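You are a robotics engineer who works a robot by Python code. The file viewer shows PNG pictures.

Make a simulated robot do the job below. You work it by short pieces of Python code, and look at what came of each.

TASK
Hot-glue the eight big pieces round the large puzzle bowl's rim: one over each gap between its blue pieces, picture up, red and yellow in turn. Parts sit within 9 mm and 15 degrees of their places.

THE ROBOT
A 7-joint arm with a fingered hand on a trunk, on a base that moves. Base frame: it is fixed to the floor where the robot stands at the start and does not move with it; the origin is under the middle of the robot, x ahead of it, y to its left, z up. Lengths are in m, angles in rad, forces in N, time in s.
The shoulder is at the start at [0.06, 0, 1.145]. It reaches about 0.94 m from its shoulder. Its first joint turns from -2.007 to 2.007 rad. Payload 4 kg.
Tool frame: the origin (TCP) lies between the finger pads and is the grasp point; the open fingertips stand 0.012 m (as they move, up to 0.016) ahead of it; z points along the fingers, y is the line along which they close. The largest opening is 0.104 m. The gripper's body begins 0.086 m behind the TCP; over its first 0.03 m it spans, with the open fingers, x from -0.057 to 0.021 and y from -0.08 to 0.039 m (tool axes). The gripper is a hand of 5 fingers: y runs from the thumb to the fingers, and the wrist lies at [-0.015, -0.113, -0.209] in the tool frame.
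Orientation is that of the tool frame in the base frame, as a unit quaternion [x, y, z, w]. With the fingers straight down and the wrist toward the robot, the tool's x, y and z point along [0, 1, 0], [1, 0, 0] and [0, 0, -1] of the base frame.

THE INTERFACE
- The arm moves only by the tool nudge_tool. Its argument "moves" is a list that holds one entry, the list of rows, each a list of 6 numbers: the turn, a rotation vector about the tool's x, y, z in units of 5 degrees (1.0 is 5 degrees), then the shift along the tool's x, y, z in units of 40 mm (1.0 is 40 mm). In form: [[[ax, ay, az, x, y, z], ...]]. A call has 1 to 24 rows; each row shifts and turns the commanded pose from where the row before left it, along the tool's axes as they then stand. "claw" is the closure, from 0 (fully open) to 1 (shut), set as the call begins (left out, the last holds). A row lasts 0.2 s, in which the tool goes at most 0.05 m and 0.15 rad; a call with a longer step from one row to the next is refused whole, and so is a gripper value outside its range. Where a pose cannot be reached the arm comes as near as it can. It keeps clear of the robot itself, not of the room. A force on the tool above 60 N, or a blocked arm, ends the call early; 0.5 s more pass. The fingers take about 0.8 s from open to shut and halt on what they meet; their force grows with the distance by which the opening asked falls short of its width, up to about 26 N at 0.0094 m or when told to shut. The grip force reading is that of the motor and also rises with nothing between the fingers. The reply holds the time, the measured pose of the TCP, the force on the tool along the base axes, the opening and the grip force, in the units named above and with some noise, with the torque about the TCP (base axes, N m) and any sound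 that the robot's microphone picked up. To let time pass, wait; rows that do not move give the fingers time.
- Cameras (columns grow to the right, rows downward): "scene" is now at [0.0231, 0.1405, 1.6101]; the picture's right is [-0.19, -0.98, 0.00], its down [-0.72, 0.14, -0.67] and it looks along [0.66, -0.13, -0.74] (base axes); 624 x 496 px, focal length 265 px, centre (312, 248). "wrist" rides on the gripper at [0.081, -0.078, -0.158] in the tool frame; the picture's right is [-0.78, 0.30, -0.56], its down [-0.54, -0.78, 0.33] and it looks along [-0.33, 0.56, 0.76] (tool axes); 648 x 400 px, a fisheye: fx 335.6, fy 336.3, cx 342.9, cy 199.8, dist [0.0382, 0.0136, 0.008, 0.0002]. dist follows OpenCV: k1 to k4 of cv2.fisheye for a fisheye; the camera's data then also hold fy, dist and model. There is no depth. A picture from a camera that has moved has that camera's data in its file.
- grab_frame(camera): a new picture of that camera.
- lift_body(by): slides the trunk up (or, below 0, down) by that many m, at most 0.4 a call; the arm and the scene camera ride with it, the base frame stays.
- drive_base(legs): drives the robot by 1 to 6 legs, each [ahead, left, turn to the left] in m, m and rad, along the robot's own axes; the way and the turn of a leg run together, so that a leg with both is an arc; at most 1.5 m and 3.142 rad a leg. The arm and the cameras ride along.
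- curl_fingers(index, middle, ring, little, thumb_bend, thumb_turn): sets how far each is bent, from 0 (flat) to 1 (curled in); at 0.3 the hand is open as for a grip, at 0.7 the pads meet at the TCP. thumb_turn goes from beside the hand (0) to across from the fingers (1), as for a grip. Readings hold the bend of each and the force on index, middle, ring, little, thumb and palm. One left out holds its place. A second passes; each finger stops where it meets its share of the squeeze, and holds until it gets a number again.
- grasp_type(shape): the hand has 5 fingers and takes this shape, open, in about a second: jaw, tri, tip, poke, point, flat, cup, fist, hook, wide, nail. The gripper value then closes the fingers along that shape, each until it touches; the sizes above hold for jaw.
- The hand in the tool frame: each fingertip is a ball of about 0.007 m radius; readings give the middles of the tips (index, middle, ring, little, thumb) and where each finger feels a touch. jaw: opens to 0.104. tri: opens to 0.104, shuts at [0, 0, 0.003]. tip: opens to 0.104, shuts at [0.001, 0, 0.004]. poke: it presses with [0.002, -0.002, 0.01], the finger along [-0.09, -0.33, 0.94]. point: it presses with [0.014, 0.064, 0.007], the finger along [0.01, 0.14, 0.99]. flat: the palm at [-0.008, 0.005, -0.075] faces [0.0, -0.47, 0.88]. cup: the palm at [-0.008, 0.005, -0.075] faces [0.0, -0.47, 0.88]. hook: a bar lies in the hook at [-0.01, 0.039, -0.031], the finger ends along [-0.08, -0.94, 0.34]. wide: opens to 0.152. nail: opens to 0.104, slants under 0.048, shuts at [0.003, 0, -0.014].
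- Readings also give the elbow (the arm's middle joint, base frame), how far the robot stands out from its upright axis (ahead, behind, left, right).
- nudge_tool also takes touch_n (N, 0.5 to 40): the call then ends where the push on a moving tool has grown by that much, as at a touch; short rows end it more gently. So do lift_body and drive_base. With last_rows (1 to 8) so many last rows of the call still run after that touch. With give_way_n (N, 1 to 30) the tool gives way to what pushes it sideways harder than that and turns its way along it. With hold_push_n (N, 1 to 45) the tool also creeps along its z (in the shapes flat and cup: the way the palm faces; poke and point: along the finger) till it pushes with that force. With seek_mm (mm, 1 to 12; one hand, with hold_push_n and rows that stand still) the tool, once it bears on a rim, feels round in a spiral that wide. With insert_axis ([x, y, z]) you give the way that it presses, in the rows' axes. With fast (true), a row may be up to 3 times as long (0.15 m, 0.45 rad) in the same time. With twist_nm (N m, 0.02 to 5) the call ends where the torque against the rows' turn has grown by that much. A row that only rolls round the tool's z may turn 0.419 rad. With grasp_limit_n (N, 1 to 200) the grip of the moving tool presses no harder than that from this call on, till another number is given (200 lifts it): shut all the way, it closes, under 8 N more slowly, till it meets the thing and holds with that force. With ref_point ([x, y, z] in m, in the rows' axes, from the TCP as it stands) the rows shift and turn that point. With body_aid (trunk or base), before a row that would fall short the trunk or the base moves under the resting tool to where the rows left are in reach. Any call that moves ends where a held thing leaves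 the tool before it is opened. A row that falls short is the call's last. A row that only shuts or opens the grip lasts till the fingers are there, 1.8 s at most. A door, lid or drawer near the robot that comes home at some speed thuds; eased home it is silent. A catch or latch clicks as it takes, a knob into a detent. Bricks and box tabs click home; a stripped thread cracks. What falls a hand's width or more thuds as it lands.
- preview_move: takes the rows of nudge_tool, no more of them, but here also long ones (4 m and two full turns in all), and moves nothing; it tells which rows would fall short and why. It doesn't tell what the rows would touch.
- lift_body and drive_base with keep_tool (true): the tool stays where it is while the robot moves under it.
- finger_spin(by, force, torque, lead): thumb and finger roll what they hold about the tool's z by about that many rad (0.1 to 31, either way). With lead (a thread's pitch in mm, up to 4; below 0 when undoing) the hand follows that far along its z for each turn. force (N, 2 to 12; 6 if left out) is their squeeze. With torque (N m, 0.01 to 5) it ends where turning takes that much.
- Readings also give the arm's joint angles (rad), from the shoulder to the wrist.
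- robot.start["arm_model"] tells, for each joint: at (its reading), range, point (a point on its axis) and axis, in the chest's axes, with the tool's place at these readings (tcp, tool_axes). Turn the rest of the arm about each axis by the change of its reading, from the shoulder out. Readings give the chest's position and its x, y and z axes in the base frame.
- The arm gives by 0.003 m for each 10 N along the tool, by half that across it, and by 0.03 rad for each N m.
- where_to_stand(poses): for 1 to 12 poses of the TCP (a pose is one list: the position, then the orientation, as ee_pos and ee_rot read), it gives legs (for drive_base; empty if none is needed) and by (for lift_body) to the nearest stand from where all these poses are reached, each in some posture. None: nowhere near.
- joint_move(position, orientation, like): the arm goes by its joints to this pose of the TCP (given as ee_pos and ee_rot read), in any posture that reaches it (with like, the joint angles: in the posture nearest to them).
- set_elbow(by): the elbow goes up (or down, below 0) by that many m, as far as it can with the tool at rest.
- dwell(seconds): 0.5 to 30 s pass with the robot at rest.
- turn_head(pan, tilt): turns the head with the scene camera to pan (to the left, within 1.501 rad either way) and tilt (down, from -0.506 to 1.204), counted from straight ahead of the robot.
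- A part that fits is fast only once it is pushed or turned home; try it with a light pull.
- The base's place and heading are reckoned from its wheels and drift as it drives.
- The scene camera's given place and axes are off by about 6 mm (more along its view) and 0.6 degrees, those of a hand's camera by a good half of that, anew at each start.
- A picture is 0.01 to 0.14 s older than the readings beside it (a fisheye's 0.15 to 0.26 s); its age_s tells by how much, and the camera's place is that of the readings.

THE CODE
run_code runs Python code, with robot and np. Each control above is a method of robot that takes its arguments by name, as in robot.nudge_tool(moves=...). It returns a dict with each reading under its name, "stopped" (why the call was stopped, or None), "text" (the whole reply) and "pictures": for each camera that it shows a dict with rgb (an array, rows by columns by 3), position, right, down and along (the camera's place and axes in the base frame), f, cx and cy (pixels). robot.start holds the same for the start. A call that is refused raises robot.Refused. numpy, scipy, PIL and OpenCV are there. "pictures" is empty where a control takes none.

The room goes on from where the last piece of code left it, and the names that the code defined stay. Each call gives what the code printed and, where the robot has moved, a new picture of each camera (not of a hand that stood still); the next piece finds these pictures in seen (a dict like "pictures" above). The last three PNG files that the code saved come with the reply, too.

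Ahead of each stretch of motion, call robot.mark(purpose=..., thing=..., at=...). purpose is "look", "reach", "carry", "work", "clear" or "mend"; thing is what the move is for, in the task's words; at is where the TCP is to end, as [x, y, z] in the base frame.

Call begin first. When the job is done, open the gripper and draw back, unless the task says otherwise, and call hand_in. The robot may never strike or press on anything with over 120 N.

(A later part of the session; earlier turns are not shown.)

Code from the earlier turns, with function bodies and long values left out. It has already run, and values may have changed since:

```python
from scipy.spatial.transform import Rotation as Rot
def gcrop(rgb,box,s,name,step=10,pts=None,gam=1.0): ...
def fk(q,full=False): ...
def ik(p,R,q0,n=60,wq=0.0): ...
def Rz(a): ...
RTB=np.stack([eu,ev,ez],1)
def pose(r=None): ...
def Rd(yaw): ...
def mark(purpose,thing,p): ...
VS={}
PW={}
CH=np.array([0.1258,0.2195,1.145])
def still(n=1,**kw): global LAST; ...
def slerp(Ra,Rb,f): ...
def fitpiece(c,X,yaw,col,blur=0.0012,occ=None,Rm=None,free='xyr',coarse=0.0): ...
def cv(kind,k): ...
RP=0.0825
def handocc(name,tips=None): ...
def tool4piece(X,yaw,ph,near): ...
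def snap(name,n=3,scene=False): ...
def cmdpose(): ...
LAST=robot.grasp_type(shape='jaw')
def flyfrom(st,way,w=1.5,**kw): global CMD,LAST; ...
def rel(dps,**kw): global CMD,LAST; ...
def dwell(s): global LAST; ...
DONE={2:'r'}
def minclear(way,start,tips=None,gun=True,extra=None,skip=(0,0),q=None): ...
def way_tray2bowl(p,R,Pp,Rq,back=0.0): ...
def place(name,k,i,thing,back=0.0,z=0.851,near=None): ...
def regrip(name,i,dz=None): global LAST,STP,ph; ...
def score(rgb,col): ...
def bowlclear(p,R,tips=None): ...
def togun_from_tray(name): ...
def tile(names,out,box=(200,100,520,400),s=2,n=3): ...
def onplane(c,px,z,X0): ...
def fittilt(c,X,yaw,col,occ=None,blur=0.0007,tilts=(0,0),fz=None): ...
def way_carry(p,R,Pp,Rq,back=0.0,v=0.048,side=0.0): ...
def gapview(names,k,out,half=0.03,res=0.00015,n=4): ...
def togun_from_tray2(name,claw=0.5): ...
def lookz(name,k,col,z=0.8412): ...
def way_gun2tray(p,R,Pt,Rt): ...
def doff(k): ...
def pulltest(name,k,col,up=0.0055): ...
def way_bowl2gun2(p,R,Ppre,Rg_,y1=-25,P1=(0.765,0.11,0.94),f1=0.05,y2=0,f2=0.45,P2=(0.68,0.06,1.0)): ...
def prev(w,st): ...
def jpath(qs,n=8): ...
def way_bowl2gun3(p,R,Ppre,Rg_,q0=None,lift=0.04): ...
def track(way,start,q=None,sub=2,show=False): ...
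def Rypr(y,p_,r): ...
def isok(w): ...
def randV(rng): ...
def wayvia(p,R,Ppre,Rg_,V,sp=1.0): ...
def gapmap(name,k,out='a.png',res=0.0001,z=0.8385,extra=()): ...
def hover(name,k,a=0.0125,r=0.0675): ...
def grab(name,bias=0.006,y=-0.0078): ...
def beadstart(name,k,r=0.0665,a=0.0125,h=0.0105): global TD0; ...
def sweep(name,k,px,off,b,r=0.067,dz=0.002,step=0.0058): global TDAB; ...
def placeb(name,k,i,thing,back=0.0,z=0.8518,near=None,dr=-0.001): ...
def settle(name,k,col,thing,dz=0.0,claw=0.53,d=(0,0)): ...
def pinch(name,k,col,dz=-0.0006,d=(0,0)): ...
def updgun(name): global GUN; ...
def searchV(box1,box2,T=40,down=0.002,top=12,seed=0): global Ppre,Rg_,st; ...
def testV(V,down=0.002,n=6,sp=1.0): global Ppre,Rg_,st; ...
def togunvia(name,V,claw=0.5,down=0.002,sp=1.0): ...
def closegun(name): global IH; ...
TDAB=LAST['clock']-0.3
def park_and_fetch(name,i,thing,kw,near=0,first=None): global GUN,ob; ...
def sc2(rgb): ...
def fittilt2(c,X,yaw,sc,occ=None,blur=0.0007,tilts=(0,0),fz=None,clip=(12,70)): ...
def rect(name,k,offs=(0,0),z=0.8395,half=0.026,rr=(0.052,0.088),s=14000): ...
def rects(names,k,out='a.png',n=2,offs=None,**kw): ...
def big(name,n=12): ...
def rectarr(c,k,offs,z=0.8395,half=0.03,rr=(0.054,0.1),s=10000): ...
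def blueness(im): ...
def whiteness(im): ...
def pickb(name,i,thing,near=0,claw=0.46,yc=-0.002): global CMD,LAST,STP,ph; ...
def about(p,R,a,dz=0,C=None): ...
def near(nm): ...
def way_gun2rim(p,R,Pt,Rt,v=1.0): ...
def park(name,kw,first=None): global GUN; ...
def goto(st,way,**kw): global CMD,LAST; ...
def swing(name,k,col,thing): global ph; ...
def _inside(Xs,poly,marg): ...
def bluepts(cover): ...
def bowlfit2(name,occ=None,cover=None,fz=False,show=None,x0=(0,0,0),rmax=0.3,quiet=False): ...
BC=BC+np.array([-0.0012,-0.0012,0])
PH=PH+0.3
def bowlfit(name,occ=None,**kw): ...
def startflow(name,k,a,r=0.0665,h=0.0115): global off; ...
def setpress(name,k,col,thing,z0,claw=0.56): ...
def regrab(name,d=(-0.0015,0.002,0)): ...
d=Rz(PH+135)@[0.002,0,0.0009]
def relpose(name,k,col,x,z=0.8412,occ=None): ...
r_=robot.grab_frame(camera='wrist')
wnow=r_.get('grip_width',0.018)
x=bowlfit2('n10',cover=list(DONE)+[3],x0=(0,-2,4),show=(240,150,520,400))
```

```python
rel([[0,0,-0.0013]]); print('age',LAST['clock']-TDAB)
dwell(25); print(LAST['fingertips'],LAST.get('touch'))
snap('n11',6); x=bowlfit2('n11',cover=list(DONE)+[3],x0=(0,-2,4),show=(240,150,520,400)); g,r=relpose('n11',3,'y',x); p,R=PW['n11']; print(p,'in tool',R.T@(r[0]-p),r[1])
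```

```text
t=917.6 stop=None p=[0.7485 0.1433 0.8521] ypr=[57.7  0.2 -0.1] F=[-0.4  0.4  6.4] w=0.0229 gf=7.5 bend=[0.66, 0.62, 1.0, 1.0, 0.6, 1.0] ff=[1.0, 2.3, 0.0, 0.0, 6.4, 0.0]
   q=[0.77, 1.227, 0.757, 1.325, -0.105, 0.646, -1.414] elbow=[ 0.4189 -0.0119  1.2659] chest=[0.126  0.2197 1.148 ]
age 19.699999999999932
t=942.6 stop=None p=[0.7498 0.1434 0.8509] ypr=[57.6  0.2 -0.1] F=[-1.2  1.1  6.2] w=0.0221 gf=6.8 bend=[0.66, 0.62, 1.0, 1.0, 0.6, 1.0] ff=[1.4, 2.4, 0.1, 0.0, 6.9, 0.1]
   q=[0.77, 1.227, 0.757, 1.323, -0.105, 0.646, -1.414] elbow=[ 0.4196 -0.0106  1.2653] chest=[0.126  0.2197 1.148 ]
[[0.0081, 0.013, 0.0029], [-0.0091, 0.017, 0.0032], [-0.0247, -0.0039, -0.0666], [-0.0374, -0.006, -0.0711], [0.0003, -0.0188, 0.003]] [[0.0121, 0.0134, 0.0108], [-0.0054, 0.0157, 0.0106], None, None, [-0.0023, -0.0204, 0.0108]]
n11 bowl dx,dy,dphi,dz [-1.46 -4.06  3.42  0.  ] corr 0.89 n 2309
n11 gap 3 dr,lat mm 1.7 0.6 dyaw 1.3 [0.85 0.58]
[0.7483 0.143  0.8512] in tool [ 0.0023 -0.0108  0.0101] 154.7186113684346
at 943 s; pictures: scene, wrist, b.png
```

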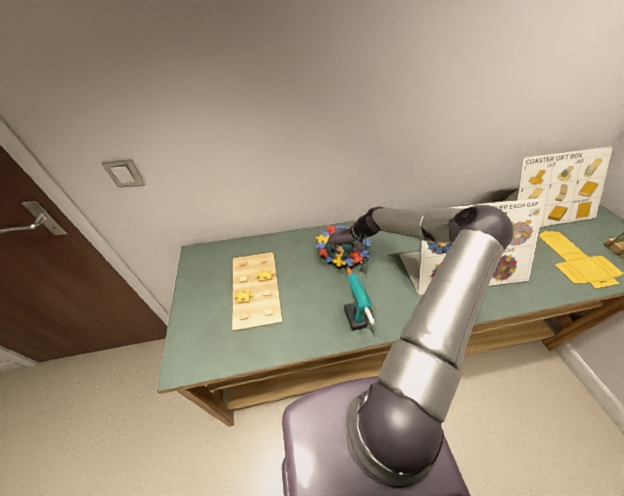

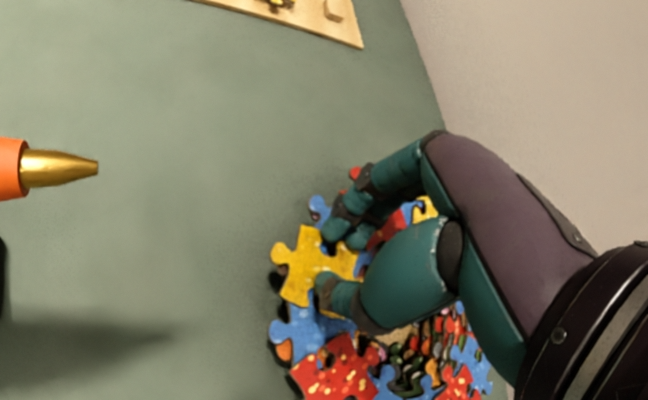

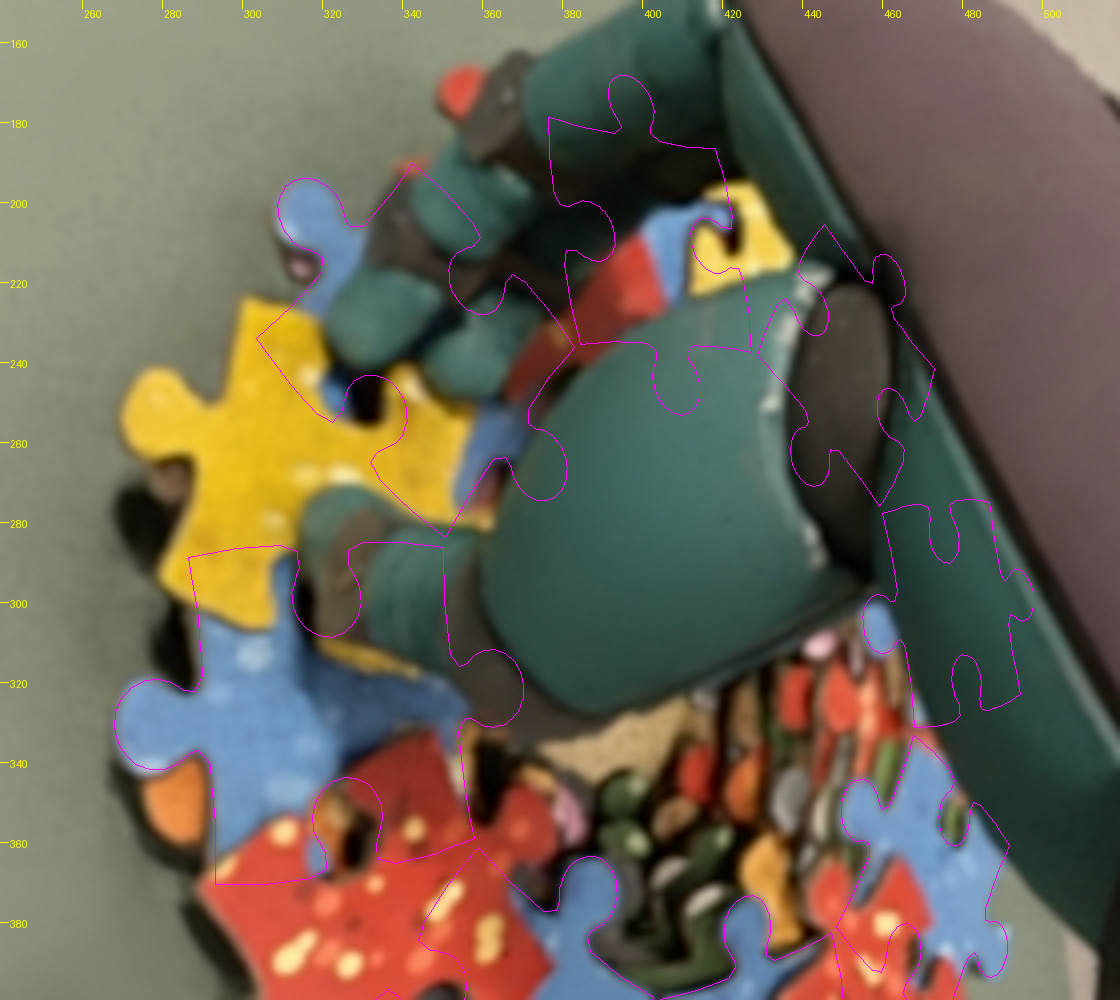

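```python
mark('work','yellow piece',pose()[0]+[0,0,0.006])
rel([[0,0,0.0008],[0,0,0.0008],[0,0,0.001],[0,0,0.002],[0,0,0.002]]+[[0,0,0]]*4,claw=1,grasp_limit_n=7.5); print(LAST['fingertips'],LAST.get('touch'))
snap('n12',6); x=bowlfit2('n12',cover=list(DONE)+[3],x0=(0,-2,4)); g,r=relpose('n12',3,'y',x); print(PW['n12'][0])
tile(['n11','n12'],'b.png',box=(250,180,430,390),s=4,n=2)
```

```text
t=944.4 stop=stopped in row 7: the held thing left the tool; the commanded pose is now the measured one p=[0.7489 0.1447 0.8554] ypr=[57.7  0.   0.1] F=[-0.3  0.7  0. ] w=0.0128 gf=0.1 bend=[0.68, 0.66, 0.95, 0.96, 0.63, 1.0] ff=[0.0, 0.0, 0.1, 0.0, 0.0, 0.0]
   q=[0.773, 1.218, 0.761, 1.328, -0.101, 0.651, -1.412] elbow=[ 0.4175 -0.0108  1.2673] chest=[0.1266 0.2196 1.1479]
[[0.0089, 0.0097, 0.0038], [-0.009, 0.0115, 0.0042], [-0.025, -0.0073, -0.0555], [-0.0368, -0.0094, -0.0615], [-0.0001, -0.0148, 0.0027]] None
n12 bowl dx,dy,dphi,dz [ 0.27 -4.23  3.2   0.  ] corr 0.92 n 2415
n12 gap 3 dr,lat mm 1.6 0.4 dyaw 1.5 [0.86 0.61]
[0.7496 0.1436 0.8553]
at 945 s; pictures: scene, wrist, b.png
```

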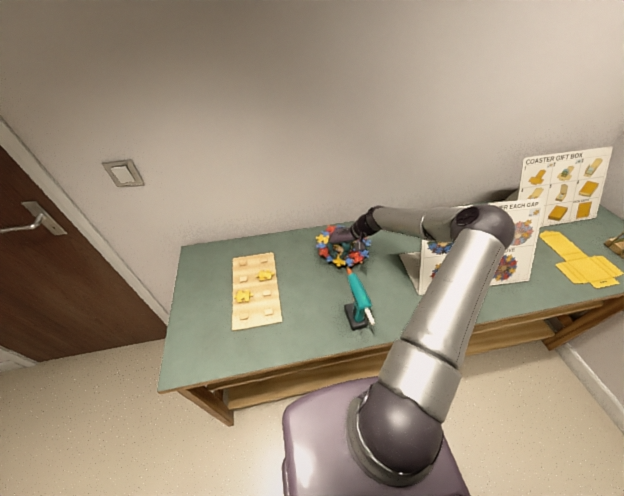

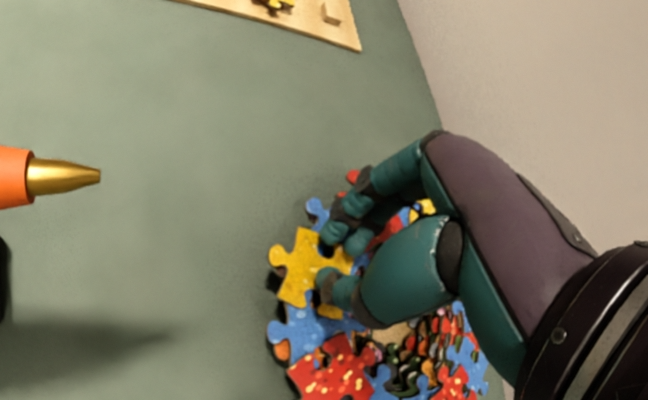

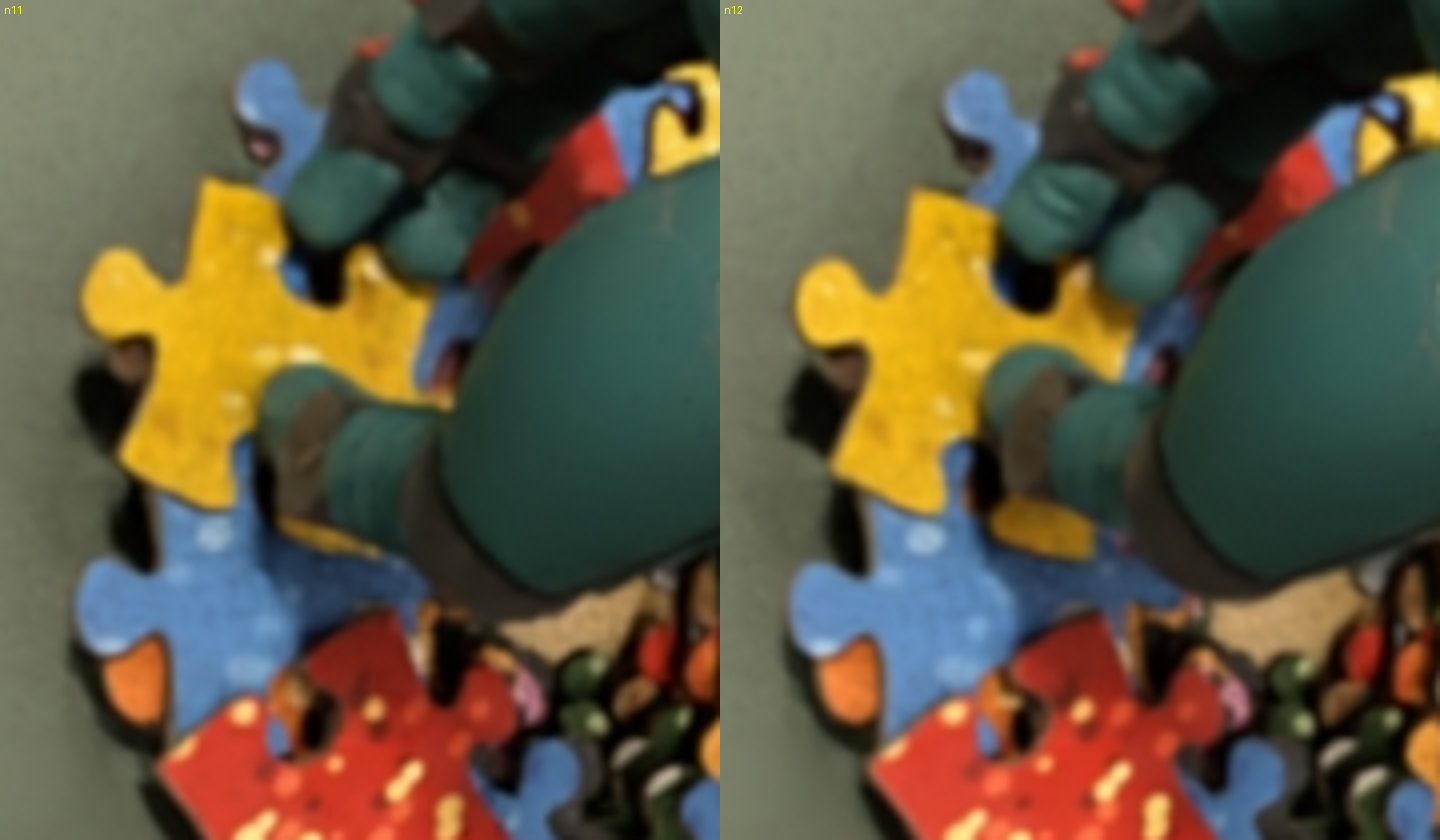

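```python
p,R=PW['n12']; R=slerp(R,pose()[1],0.5)
Pt,Rt=tool4piece(r[0],r[1],(np.array([0.0,-0.003,0.0102]),Rd(0).T@Rz(90)),61); Pt[2]=0.8510; print(p,Pt,np.degrees(Rot.from_matrix(Rt@R.T).as_rotvec()))
mark('reach','yellow piece',Pt)
goto((p,R),[(np.r_[(p[:2]+Pt[:2])/2,p[2]+0.0005],slerp(R,Rt,0.5)),(np.r_[Pt[:2],p[2]+0.0005],Rt),(np.r_[Pt[:2],p[2]-0.0005],Rt),(Pt+[0,0,0.0015],Rt),(Pt,Rt)],claw=0.56,grasp_limit_n=200)
print(LAST['fingertips'],LAST.get('touch'))
snap('n13',8); x=bowlfit2('n13',cover=list(DONE)+[3],x0=(0,-4,3),show=(240,150,520,400)); g,r=relpose('n13',3,'y',x); p,R=PW['n13']; print(p,'in tool',R.T@(r[0]-p))
```

```text
[0.7496 0.1436 0.8553] [0.7439 0.138  0.851 ] [ 0.0576 -0.096   7.0026]
t=946.1 stop=None p=[0.7435 0.139  0.8508] ypr=[64.8  0.1  0.1] F=[ 0.3  0.6 -0.5] w=0.0443 gf=0.0 bend=[0.53, 0.53, 0.95, 0.96, 0.54, 1.0] ff=[0.0, 0.0, 0.0, 0.0, 0.0, 0.0]
   q=[0.782, 1.257, 0.782, 1.276, -0.131, 0.757, -1.51] elbow=[ 0.4215 -0.0146  1.2555] chest=[0.1266 0.2196 1.1479]
[[0.0091, 0.0292, 0.0041], [-0.009, 0.0285, 0.0045], [-0.0248, -0.0068, -0.0547], [-0.0359, -0.0093, -0.0601], [-0.0001, -0.0319, 0.0031]] None
n13 bowl dx,dy,dphi,dz [ 1.27 -3.41  3.2   0.  ] corr 0.94 n 1931
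n13 gap 3 dr,lat mm 2.2 0.7 dyaw 0.9 [0.93 0.66]
[0.7436 0.1385 0.8524] in tool [-0.0005 -0.0023  0.0112]
at 946 s; pictures: scene, wrist, b.png
```

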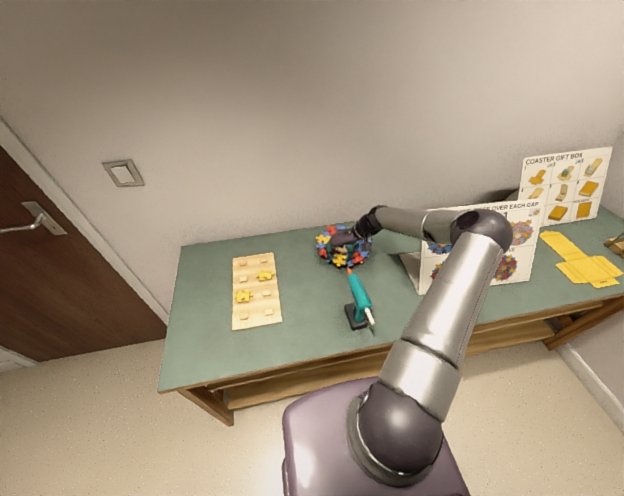

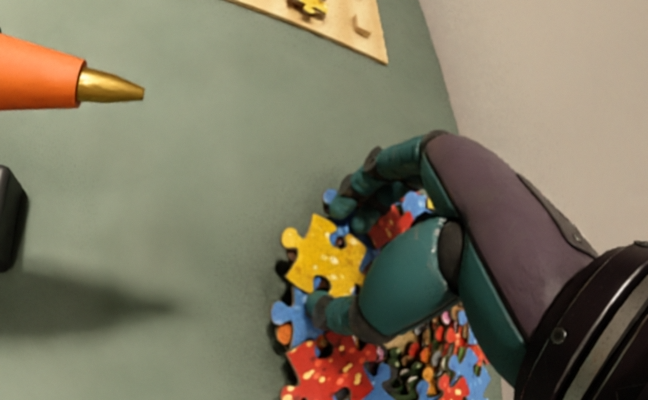

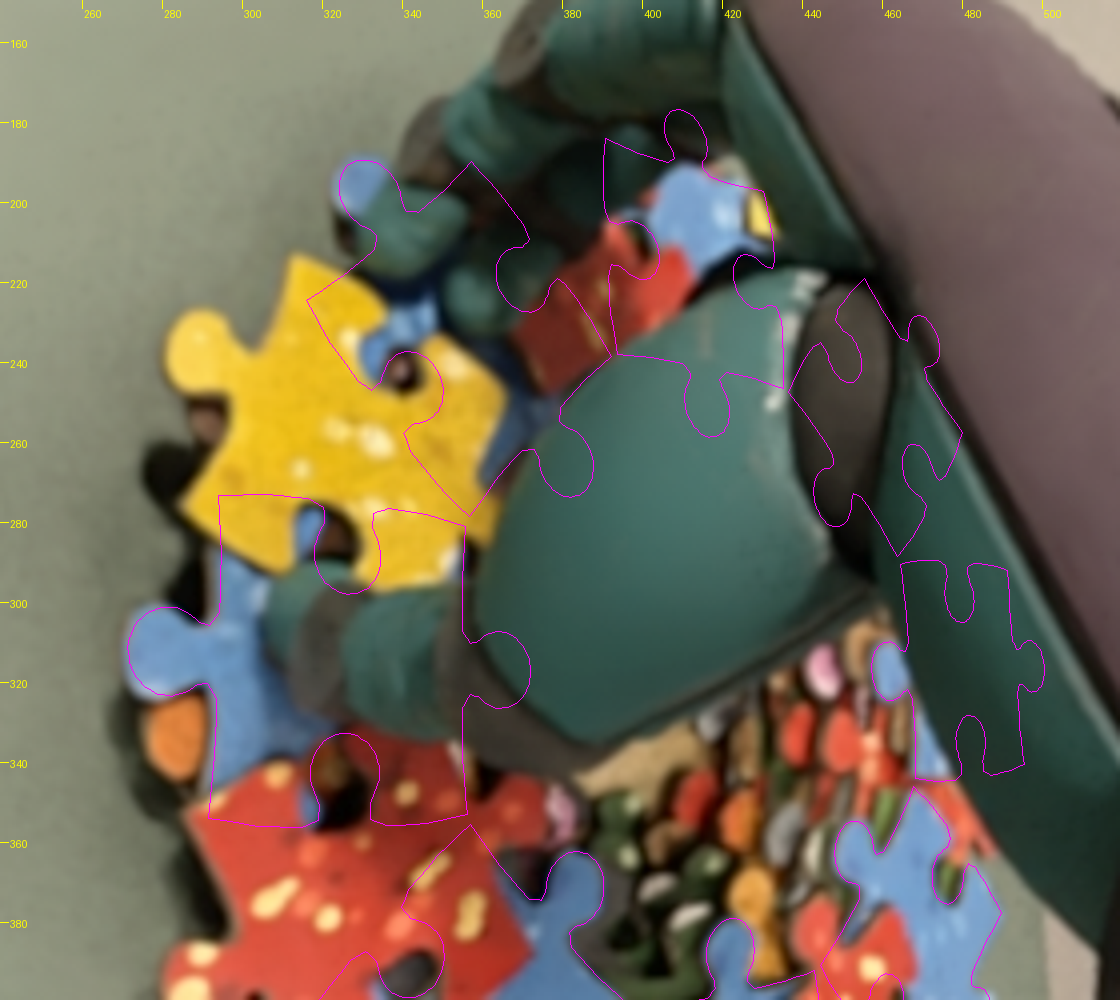

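```python
mark('work','yellow piece',pose()[0])
rel([[0,0,-0.0008]]*2,claw=1,grasp_limit_n=7.5); print(LAST['fingertips'],LAST.get('touch'))
if LAST['finger forces'][4]<4: still(2); print(LAST['fingertips'],LAST.get('touch'))
snap('n14',6); x=bowlfit2('n14',cover=list(DONE)+[3],x0=(0,-4,3)); g,r=relpose('n14',3,'y',x); print(PW['n14'][0])
if LAST['finger forces'][4]>4 and LAST['fingertips'][4][1]<-0.021:
    rel([[0,0,0.0019]]*3+[[0,0,0]]*4); print(LAST['fingertips'],LAST.get('touch'))
    snap('n15',6); x=bowlfit2('n15',cover=list(DONE)+[3],x0=(0,-4,3),fz=True); g,r=relpose('n15',3,'y',x,z=0.8412+x[3]*0.001); print(PW['n15'][0])
    tile(['n14','n15'],'b.png',box=(250,180,430,390),s=4,n=2)
```

```text
t=947.4 stop=None p=[0.7445 0.1383 0.8508] ypr=[64.9 -0.2  0.2] F=[-1.3  0.4  5.5] w=0.0284 gf=0.0 bend=[0.6, 0.57, 0.95, 0.96, 0.59, 1.0] ff=[5.1, 0.1, 0.1, 0.1, 1.7, 0.0]
   q=[0.778, 1.26, 0.782, 1.265, -0.129, 0.763, -1.51] elbow=[ 0.4202 -0.0161  1.254 ] chest=[0.126  0.2198 1.148 ]
[[0.009, 0.0192, 0.0057], [-0.009, 0.025, 0.0024], [-0.0248, -0.0068, -0.0547], [-0.0359, -0.0093, -0.0601], [-0.0004, -0.0247, 0.0047]] [[0.0094, 0.0198, 0.0112], None, None, None, [-0.0031, -0.026, 0.0117]]
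t=948.4 stop=None p=[0.7443 0.1378 0.8507] ypr=[64.9 -0.2  0.2] F=[-1.2 -0.1  4.8] w=0.0278 gf=7.9 bend=[0.61, 0.59, 0.99, 1.0, 0.58, 1.0] ff=[9.3, 1.5, 0.0, 0.0, 8.1, 0.0]
   q=[0.78, 1.26, 0.784, 1.265, -0.129, 0.763, -1.511] elbow=[ 0.4215 -0.0213  1.2551] chest=[0.1259 0.2197 1.148 ]
[[0.0082, 0.0175, 0.0049], [-0.0094, 0.0216, 0.0036], [-0.0252, -0.0067, -0.061], [-0.0356, -0.0077, -0.0675], [-0.0005, -0.0236, 0.0033]] [[0.0102, 0.0172, 0.011], [-0.0076, 0.0201, 0.0112], None, None, [-0.002, -0.0266, 0.0108]]
n14 bowl dx,dy,dphi,dz [ 5.   -0.41  8.02 -0.  ] corr 0.78 n 2334
n14 gap 3 dr,lat mm 3.1 0.4 dyaw 1.4 [0.94 0.53]
[0.7455 0.1376 0.8524]
t=950.0 stop=None p=[0.7441 0.1386 0.8539] ypr=[64.7 -0.1  0. ] F=[ 0.6  0.3 -1.3] w=0.027 gf=7.8 bend=[0.6, 0.61, 1.0, 1.0, 0.58, 1.0] ff=[7.7, 0.0, 0.0, 0.0, 8.6, 0.1]
   q=[0.782, 1.253, 0.784, 1.272, -0.129, 0.763, -1.508] elbow=[ 0.419  -0.0152  1.2561] chest=[0.1268 0.2195 1.1479]
[[0.009, 0.0186, 0.0048], [-0.0091, 0.0196, 0.0035], [-0.0256, -0.0041, -0.0654], [-0.0376, -0.0048, -0.0705], [-0.0005, -0.0236, 0.0033]] [[0.0104, 0.0187, 0.012], None, None, None, [-0.0016, -0.0264, 0.0106]]
n15 bowl dx,dy,dphi,dz [ 3.92 -0.48  6.88  0.8 ] corr 0.87 n 2277
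n15 gap 3 dr,lat mm 1.6 0.1 dyaw 1.6 [0.94 0.52]
[0.7449 0.138  0.8544]
at 950 s; pictures: scene, wrist, b.png
```

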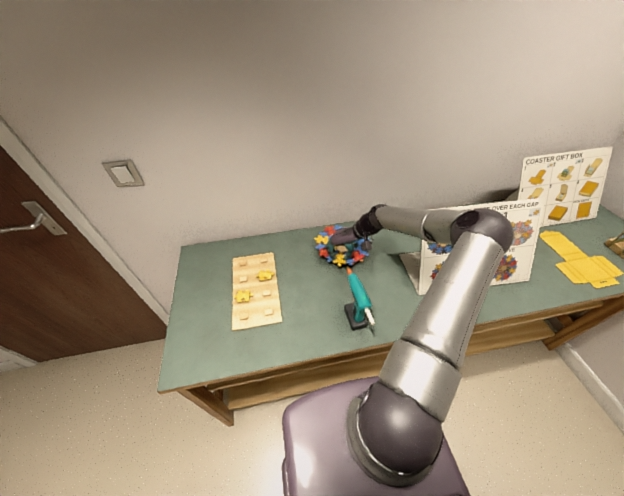

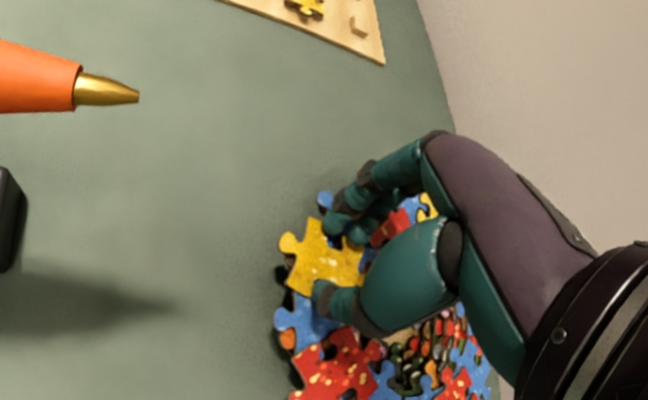

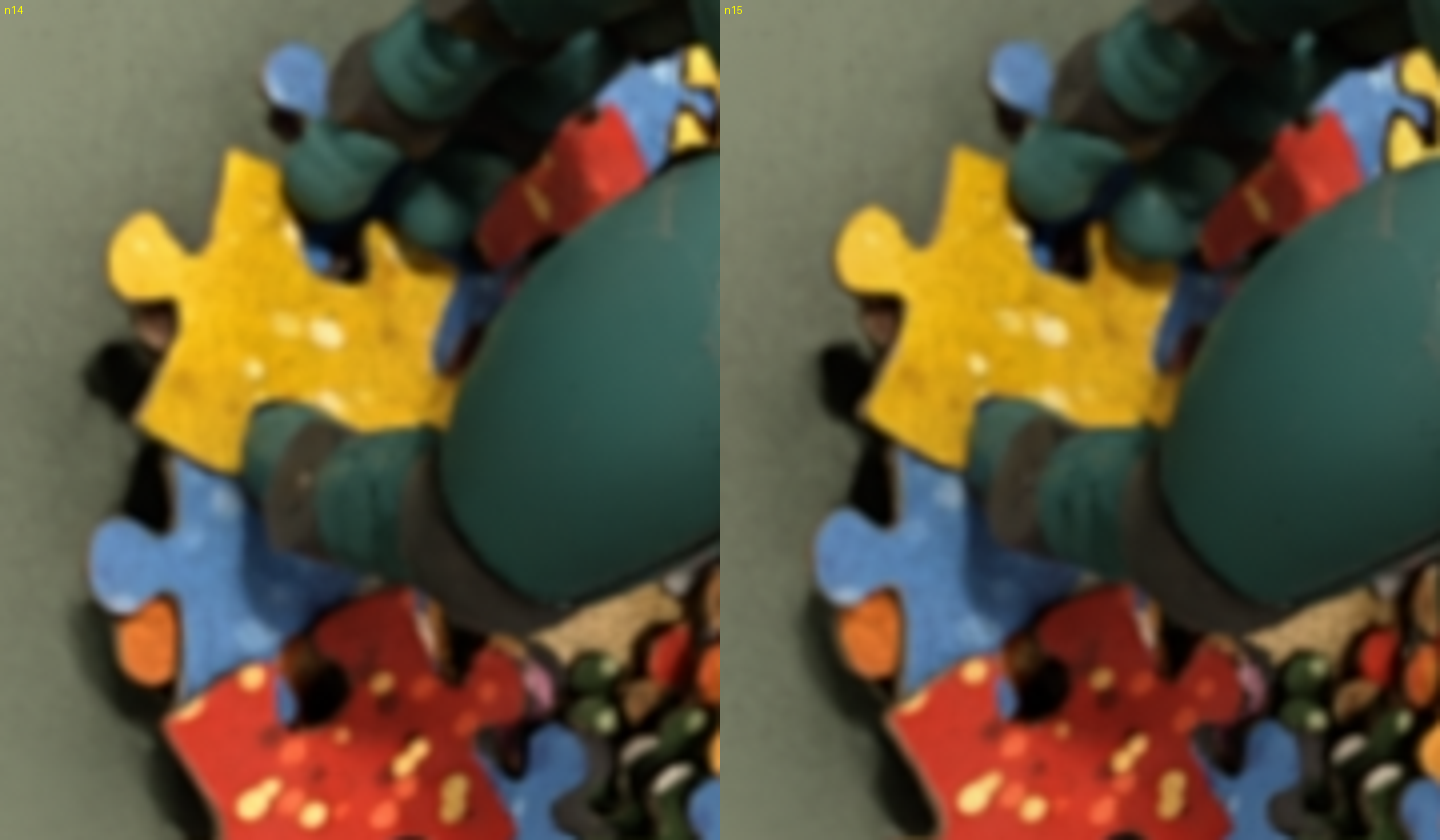

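```python
DONE[3]='y'
x15=x.copy(); C15=BC+np.r_[x[:2]*0.001,0]
q0=np.array(LAST['joint angles'])
for ph_ in (22,15,10,7,4,1,-2):
  for C in (C15,BC):
    Pp,Rq=tool4piece(np.r_[C[:2],0.84]+Rz(ph_+315)@[RP,0,0],ph_+315,(np.array([0.001,-0.003,0.0013]),Rd(0).T@Rz(90)),55); Pp[2]=0.851
    q=q0.copy(); p,R=pose()
    for f_ in np.linspace(0,1,12)[1:]: q,e=ik(p+(Pp-p)*f_-CH,slerp(R,Rq,f_),q)
    print(ph_,C[:2].round(3),Pp.round(3),'err',round(e,4),q.round(2),'elbow',(fk(q,True)[2][3]+CH).round(2))
```

```text
22 [0.822 0.101] [0.9   0.072 0.851] err 0.028 [ 0.37  1.67  0.75  0.05 -0.1   1.37 -1.61] elbow [0.51 0.09 1.11]
22 [0.818 0.102] [0.896 0.072 0.851] err 0.025 [ 0.38  1.67  0.76  0.05 -0.11  1.38 -1.61] elbow [0.51 0.09 1.11]
15 [0.822 0.101] [0.895 0.062 0.851] err 0.0166 [ 0.39  1.67  0.74  0.05 -0.1   1.32 -1.52] elbow [0.51 0.08 1.11]
15 [0.818 0.102] [0.891 0.063 0.851] err 0.0136 [ 0.39  1.67  0.75  0.05 -0.11  1.33 -1.52] elbow [0.51 0.08 1.11]
10 [0.822 0.101] [0.892 0.056 0.851] err 0.0079 [ 0.4   1.67  0.74  0.05 -0.1   1.29 -1.46] elbow [0.51 0.08 1.11]
10 [0.818 0.102] [0.888 0.057 0.851] err 0.0051 [ 0.41  1.66  0.74  0.08 -0.1   1.29 -1.46] elbow [0.5  0.08 1.11]
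7 [0.822 0.101] [0.889 0.052 0.851] err 0.0027 [ 0.41  1.66  0.73  0.07 -0.1   1.27 -1.42] elbow [0.5  0.08 1.11]
7 [0.818 0.102] [0.885 0.053 0.851] err 0.0001 [ 0.43  1.65  0.74  0.11 -0.1   1.25 -1.42] elbow [0.5  0.07 1.12]
4 [0.822 0.101] [0.887 0.049 0.851] err 0.0001 [ 0.46  1.61  0.72  0.22 -0.1   1.17 -1.37] elbow [0.5  0.06 1.13]
4 [0.818 0.102] [0.883 0.049 0.851] err 0.0002 [ 0.49  1.58  0.72  0.3  -0.1   1.13 -1.37] elbow [0.49 0.05 1.14]
1 [0.822 0.101] [0.884 0.046 0.851] err 0.0001 [ 0.51  1.56  0.71  0.36 -0.09  1.07 -1.33] elbow [0.49 0.04 1.15]
1 [0.818 0.102] [0.88  0.046 0.851] err 0.0001 [ 0.53  1.54  0.71  0.42 -0.09  1.04 -1.33] elbow [0.49 0.04 1.16]
-2 [0.822 0.101] [0.881 0.042 0.851] err 0.0 [ 0.55  1.52  0.69  0.46 -0.08  0.99 -1.28] elbow [0.48 0.03 1.16]
-2 [0.818 0.102] [0.877 0.043 0.851] err 0.0 [ 0.56  1.5   0.69  0.51 -0.08  0.97 -1.28] elbow [0.48 0.03 1.17]
at 950 s; pictures: none, as the robot has not moved
```

```python
p,R=PW['n15']; R=slerp(R,cmdpose()[1],0.5); Cn=np.array([0.8155,0.101,BC[2]]); ang=-20.0
def arc(f_,dz): 
    a,b=about(p,R,ang*f_,dz,C15); return (a+np.r_[(Cn-C15)[:2],0]*f_,b)
w=[arc(0,-0.0022)+(0.002,)]+[arc(f_,-0.0025)+(0.006,0.06) for f_ in(0.25,0.5,0.75,1)]
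minclear(w,(p,R)); mark('work','puzzle bowl',w[-1][0])
flyfrom((p,R),w); print(LAST['fingertips'],LAST.get('touch'))
BC0,PH0=BC.copy(),PH
BC=Cn.copy(); PH=PH0+x15[2]+ang
snap('n16',8); x=bowlfit2('n16',show=(240,150,520,400)); g,r=relpose('n16',3,'y',x); print(PW['n16'][0])
```

```text
rows 9 {'table': (39, 2), 'bowl': (-6, 2), 'gun': (57, 5)} ik 0.0 dq [0.1 0.1 0.1 0.1 0.1 0.3 0.2] q [ 0.72  1.16  0.69  1.43 -0.04  0.43 -1.22]
t=951.8 stop=stopped in row 7: the held thing left the tool; the commanded pose is now the measured one p=[0.7497 0.1484 0.8523] ypr=[55.2 -0.1  0. ] F=[ 0.2  0.1 -0.5] w=0.018 gf=7.4 bend=[0.71, 0.64, 1.0, 1.0, 0.64, 1.0] ff=[0.0, 0.0, 0.0, 0.0, 0.0, 0.1]
   q=[0.768, 1.211, 0.752, 1.358, -0.093, 0.595, -1.377] elbow=[ 0.4195 -0.0112  1.27  ] chest=[0.1266 0.2195 1.1479]
   err mm [ -6.3 -13.1   0.4] rows 9 took 1.8
[[0.0087, 0.0057, 0.0018], [-0.009, 0.0168, 0.0021], [-0.0256, -0.0041, -0.0654], [-0.0376, -0.0048, -0.0705], [0.0011, -0.0091, -0.0005]] None
n16 bowl dx,dy,dphi,dz [-5.56  2.88  0.92  0.  ] corr -0.21 n 2694
n16 gap 3 dr,lat mm -10.3 20.1 dyaw 18.9 [0.86 0.51]
[0.7504 0.1506 0.8518]
at 952 s; pictures: scene, wrist, b.png
```

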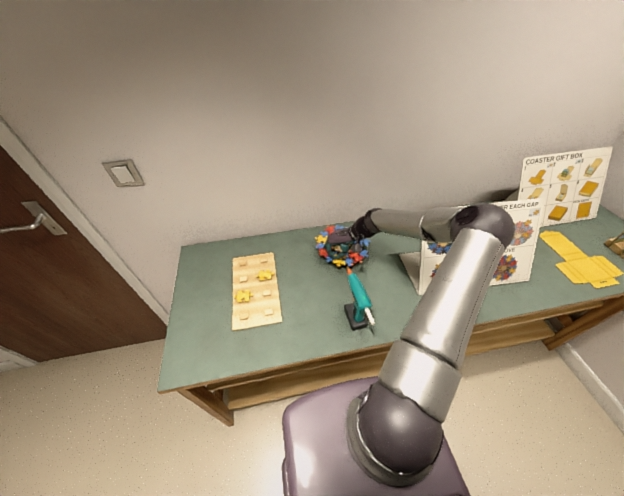

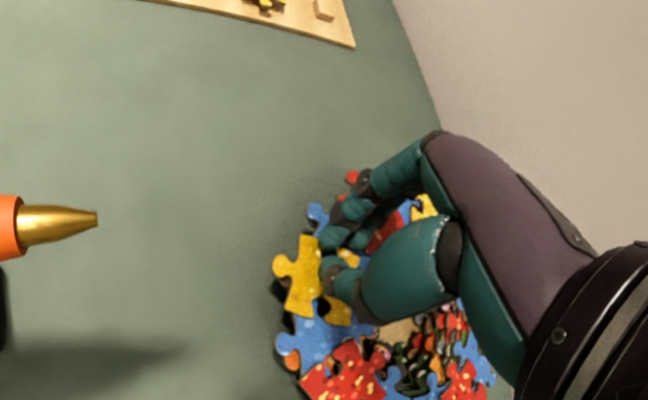

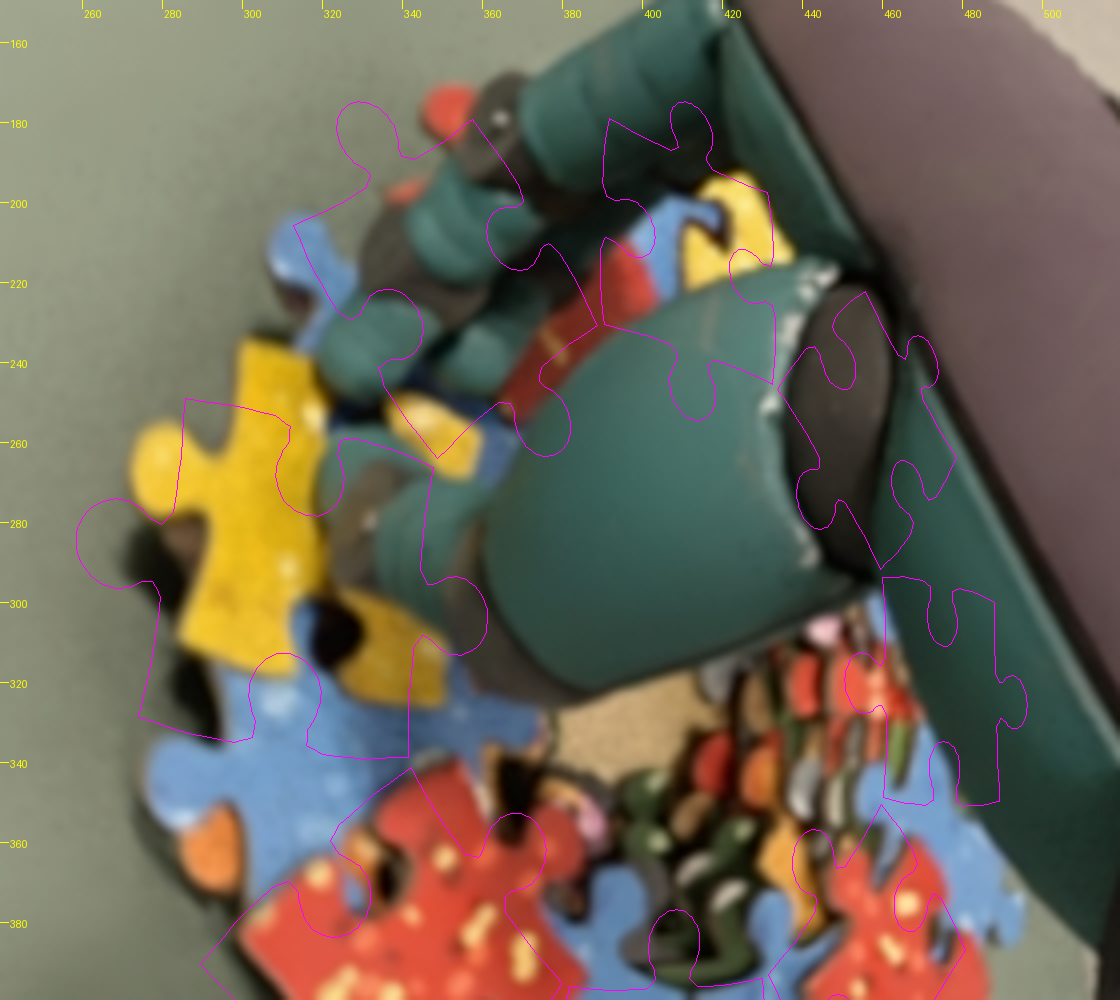

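```python
BC,PH=BC0.copy(),PH0
snap('n16',8); x=bowlfit2('n16',x0=(3,0,6),show=(240,150,520,400)); g,r=relpose('n16',3,'y',x); x16=x.copy()
print({k_:LAST[k_] for k_ in LAST if k_ not in('text','pictures')})
C=BC+np.r_[x[:2]*0.001,0]
Pp,Rq=tool4piece(np.r_[C[:2],0.84]+Rz(PH+x[2]+315)@[RP,0,0],PH+x[2]+315,(np.array([0.001,-0.003,0.0013]),Rd(0).T@Rz(90)),55); Pp[2]=0.851
def bp(P,R): return [float(v) for v in RTB@P]+[float(v) for v in Rot.from_matrix(RTB@R).as_quat()]
print(Pp, robot.where_to_stand(poses=[bp(Pp,Rq),bp(Pp+[0.012,-0.004,0],Rq)])['text']); print(RTB)
```

```text
n16 bowl dx,dy,dphi,dz [ 0.83 -0.87  4.38  0.  ] corr 0.95 n 2131
n16 gap 3 dr,lat mm 1.9 0.5 dyaw 1.4 [0.82 0.65]
{'stopped': 'stopped in row 7: the held thing left the tool; the commanded pose is now the measured one', 'clock': 951.8, 'ee_pos': [0.7623, -0.0541, 0.8523], 'ee_rot': [0.423, 0.906, 0.001, 0.0], 'contact_force': [0.2, 0.1, -0.5], 'ft_torque': [0.01, 0.0, 0.01], 'grip_width': 0.018, 'grasp_force': 7.4, 'shape': 'tri', 'bend': [0.71, 0.64, 1.0, 1.0, 0.64, 1.0], 'finger forces': [0.0, 0.0, 0.0, 0.0, 0.0, 0.1], 'fingertips': [[0.0087, 0.0057, 0.0018], [-0.009, 0.0168, 0.0021], [-0.0256, -0.0041, -0.0654], [-0.0376, -0.0048, -0.0705], [0.0011, -0.0091, -0.0005]], 'joint angles': [0.768, 1.211, 0.752, 1.358, -0.093, 0.595, -1.377], 'elbow': [0.4018, -0.1212, 1.27], "joints allow a turn about the tool's z of": [4.189, -2.094], 'trunk travel left (down, up)': [-0.728, 0.262], 'robot x, y, heading': [0.1764, 0.1813, -0.272], 'stands out': [0.689, 0.276, 0.276, 0.306], 'chest position': [0.1799, 0.1784, 1.1479], 'chest axes': [[0.964, -0.2659, -0.0019], [0.2659, 0.964, 0.0005], [0.0017, -0.001, 1.0]], 'head pan, tilt': [-0.194, 0.829], 'stopped in row 7': 'the held thing left the tool; the commanded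 pose is now the measured one'}
[0.895  0.0677 0.851 ] legs: [[0.075, -0.225, 0.0]]
by: -0.1
[[ 0.9648  0.2632  0.    ]
 [-0.2632  0.9648  0.    ]
 [ 0.      0.      1.    ]]
at 952 s; pictures: scene, wrist, b.png
```

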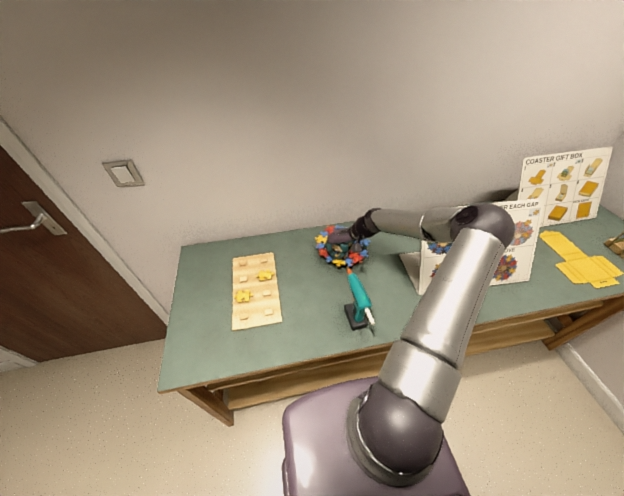

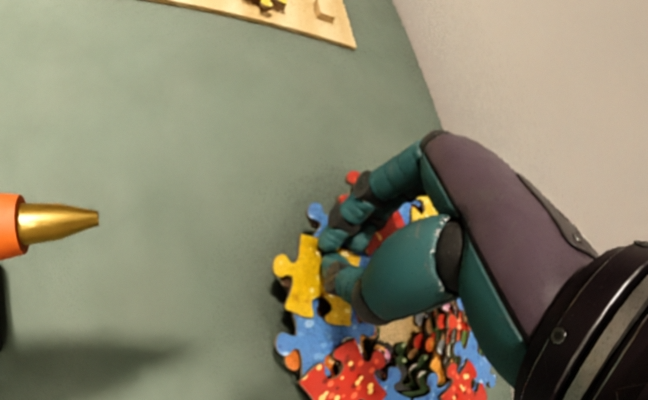

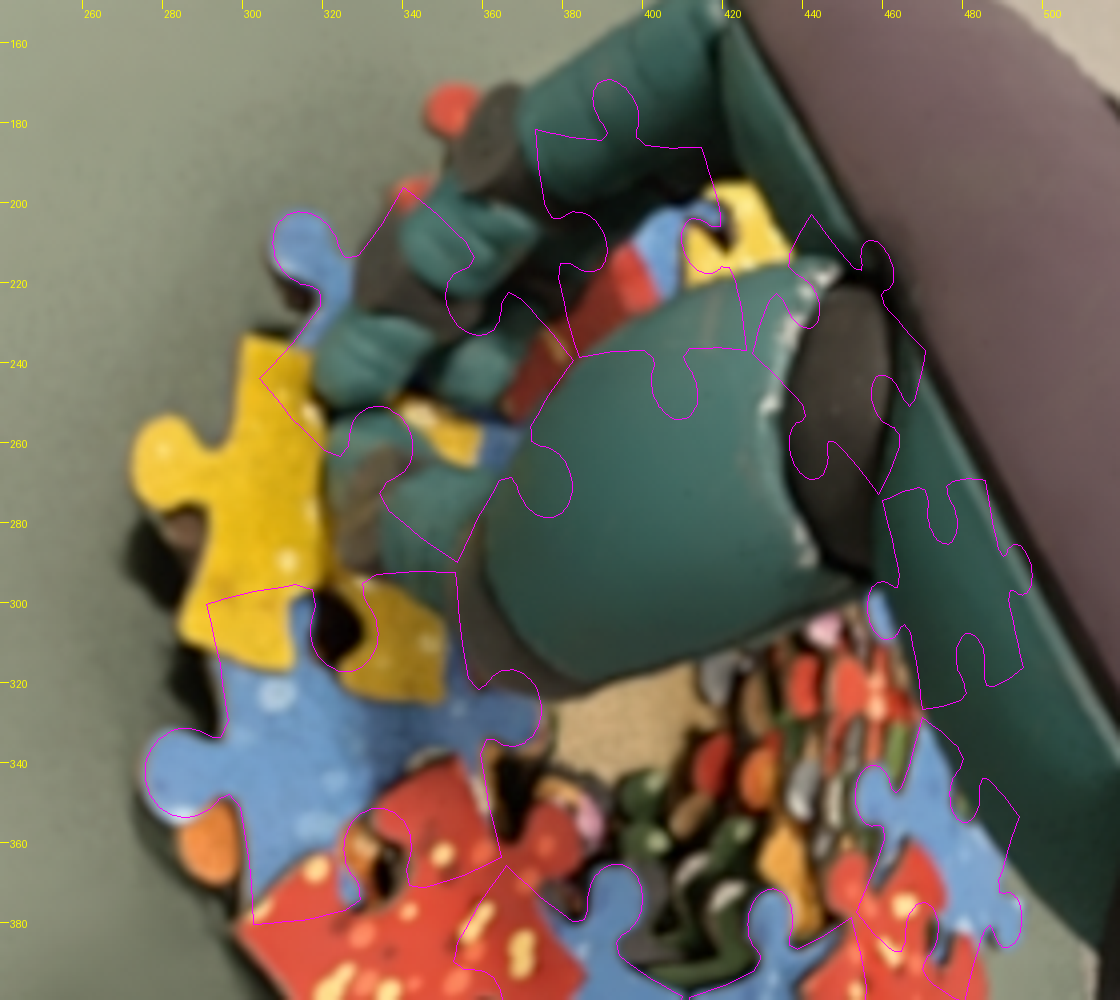

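```python
print(list(VS.keys())[:12])
s=cv('scene','m0') if 'm0' in VS else None
gcrop(s['rgb'],(140,300,624,496),3,'a.png',20,gam=0.7)
k0=list(VS.keys())[0]; s0=VS[k0]; print(k0,s0['position'],s['position'])
gcrop(s0['rgb'],(0,150,624,496),2.4,'b.png',20,gam=0.7)
```

```text
['1', 'tray', 'bowl', 'gun', '0', 'gun5', 'side', 'side2', 'ly2', 'up1', 'up2', 'over']
1 [0.1479 0.3594 1.61  ] [0.142  0.3501 1.6151]
at 952 s; pictures: a.png, b.png
```

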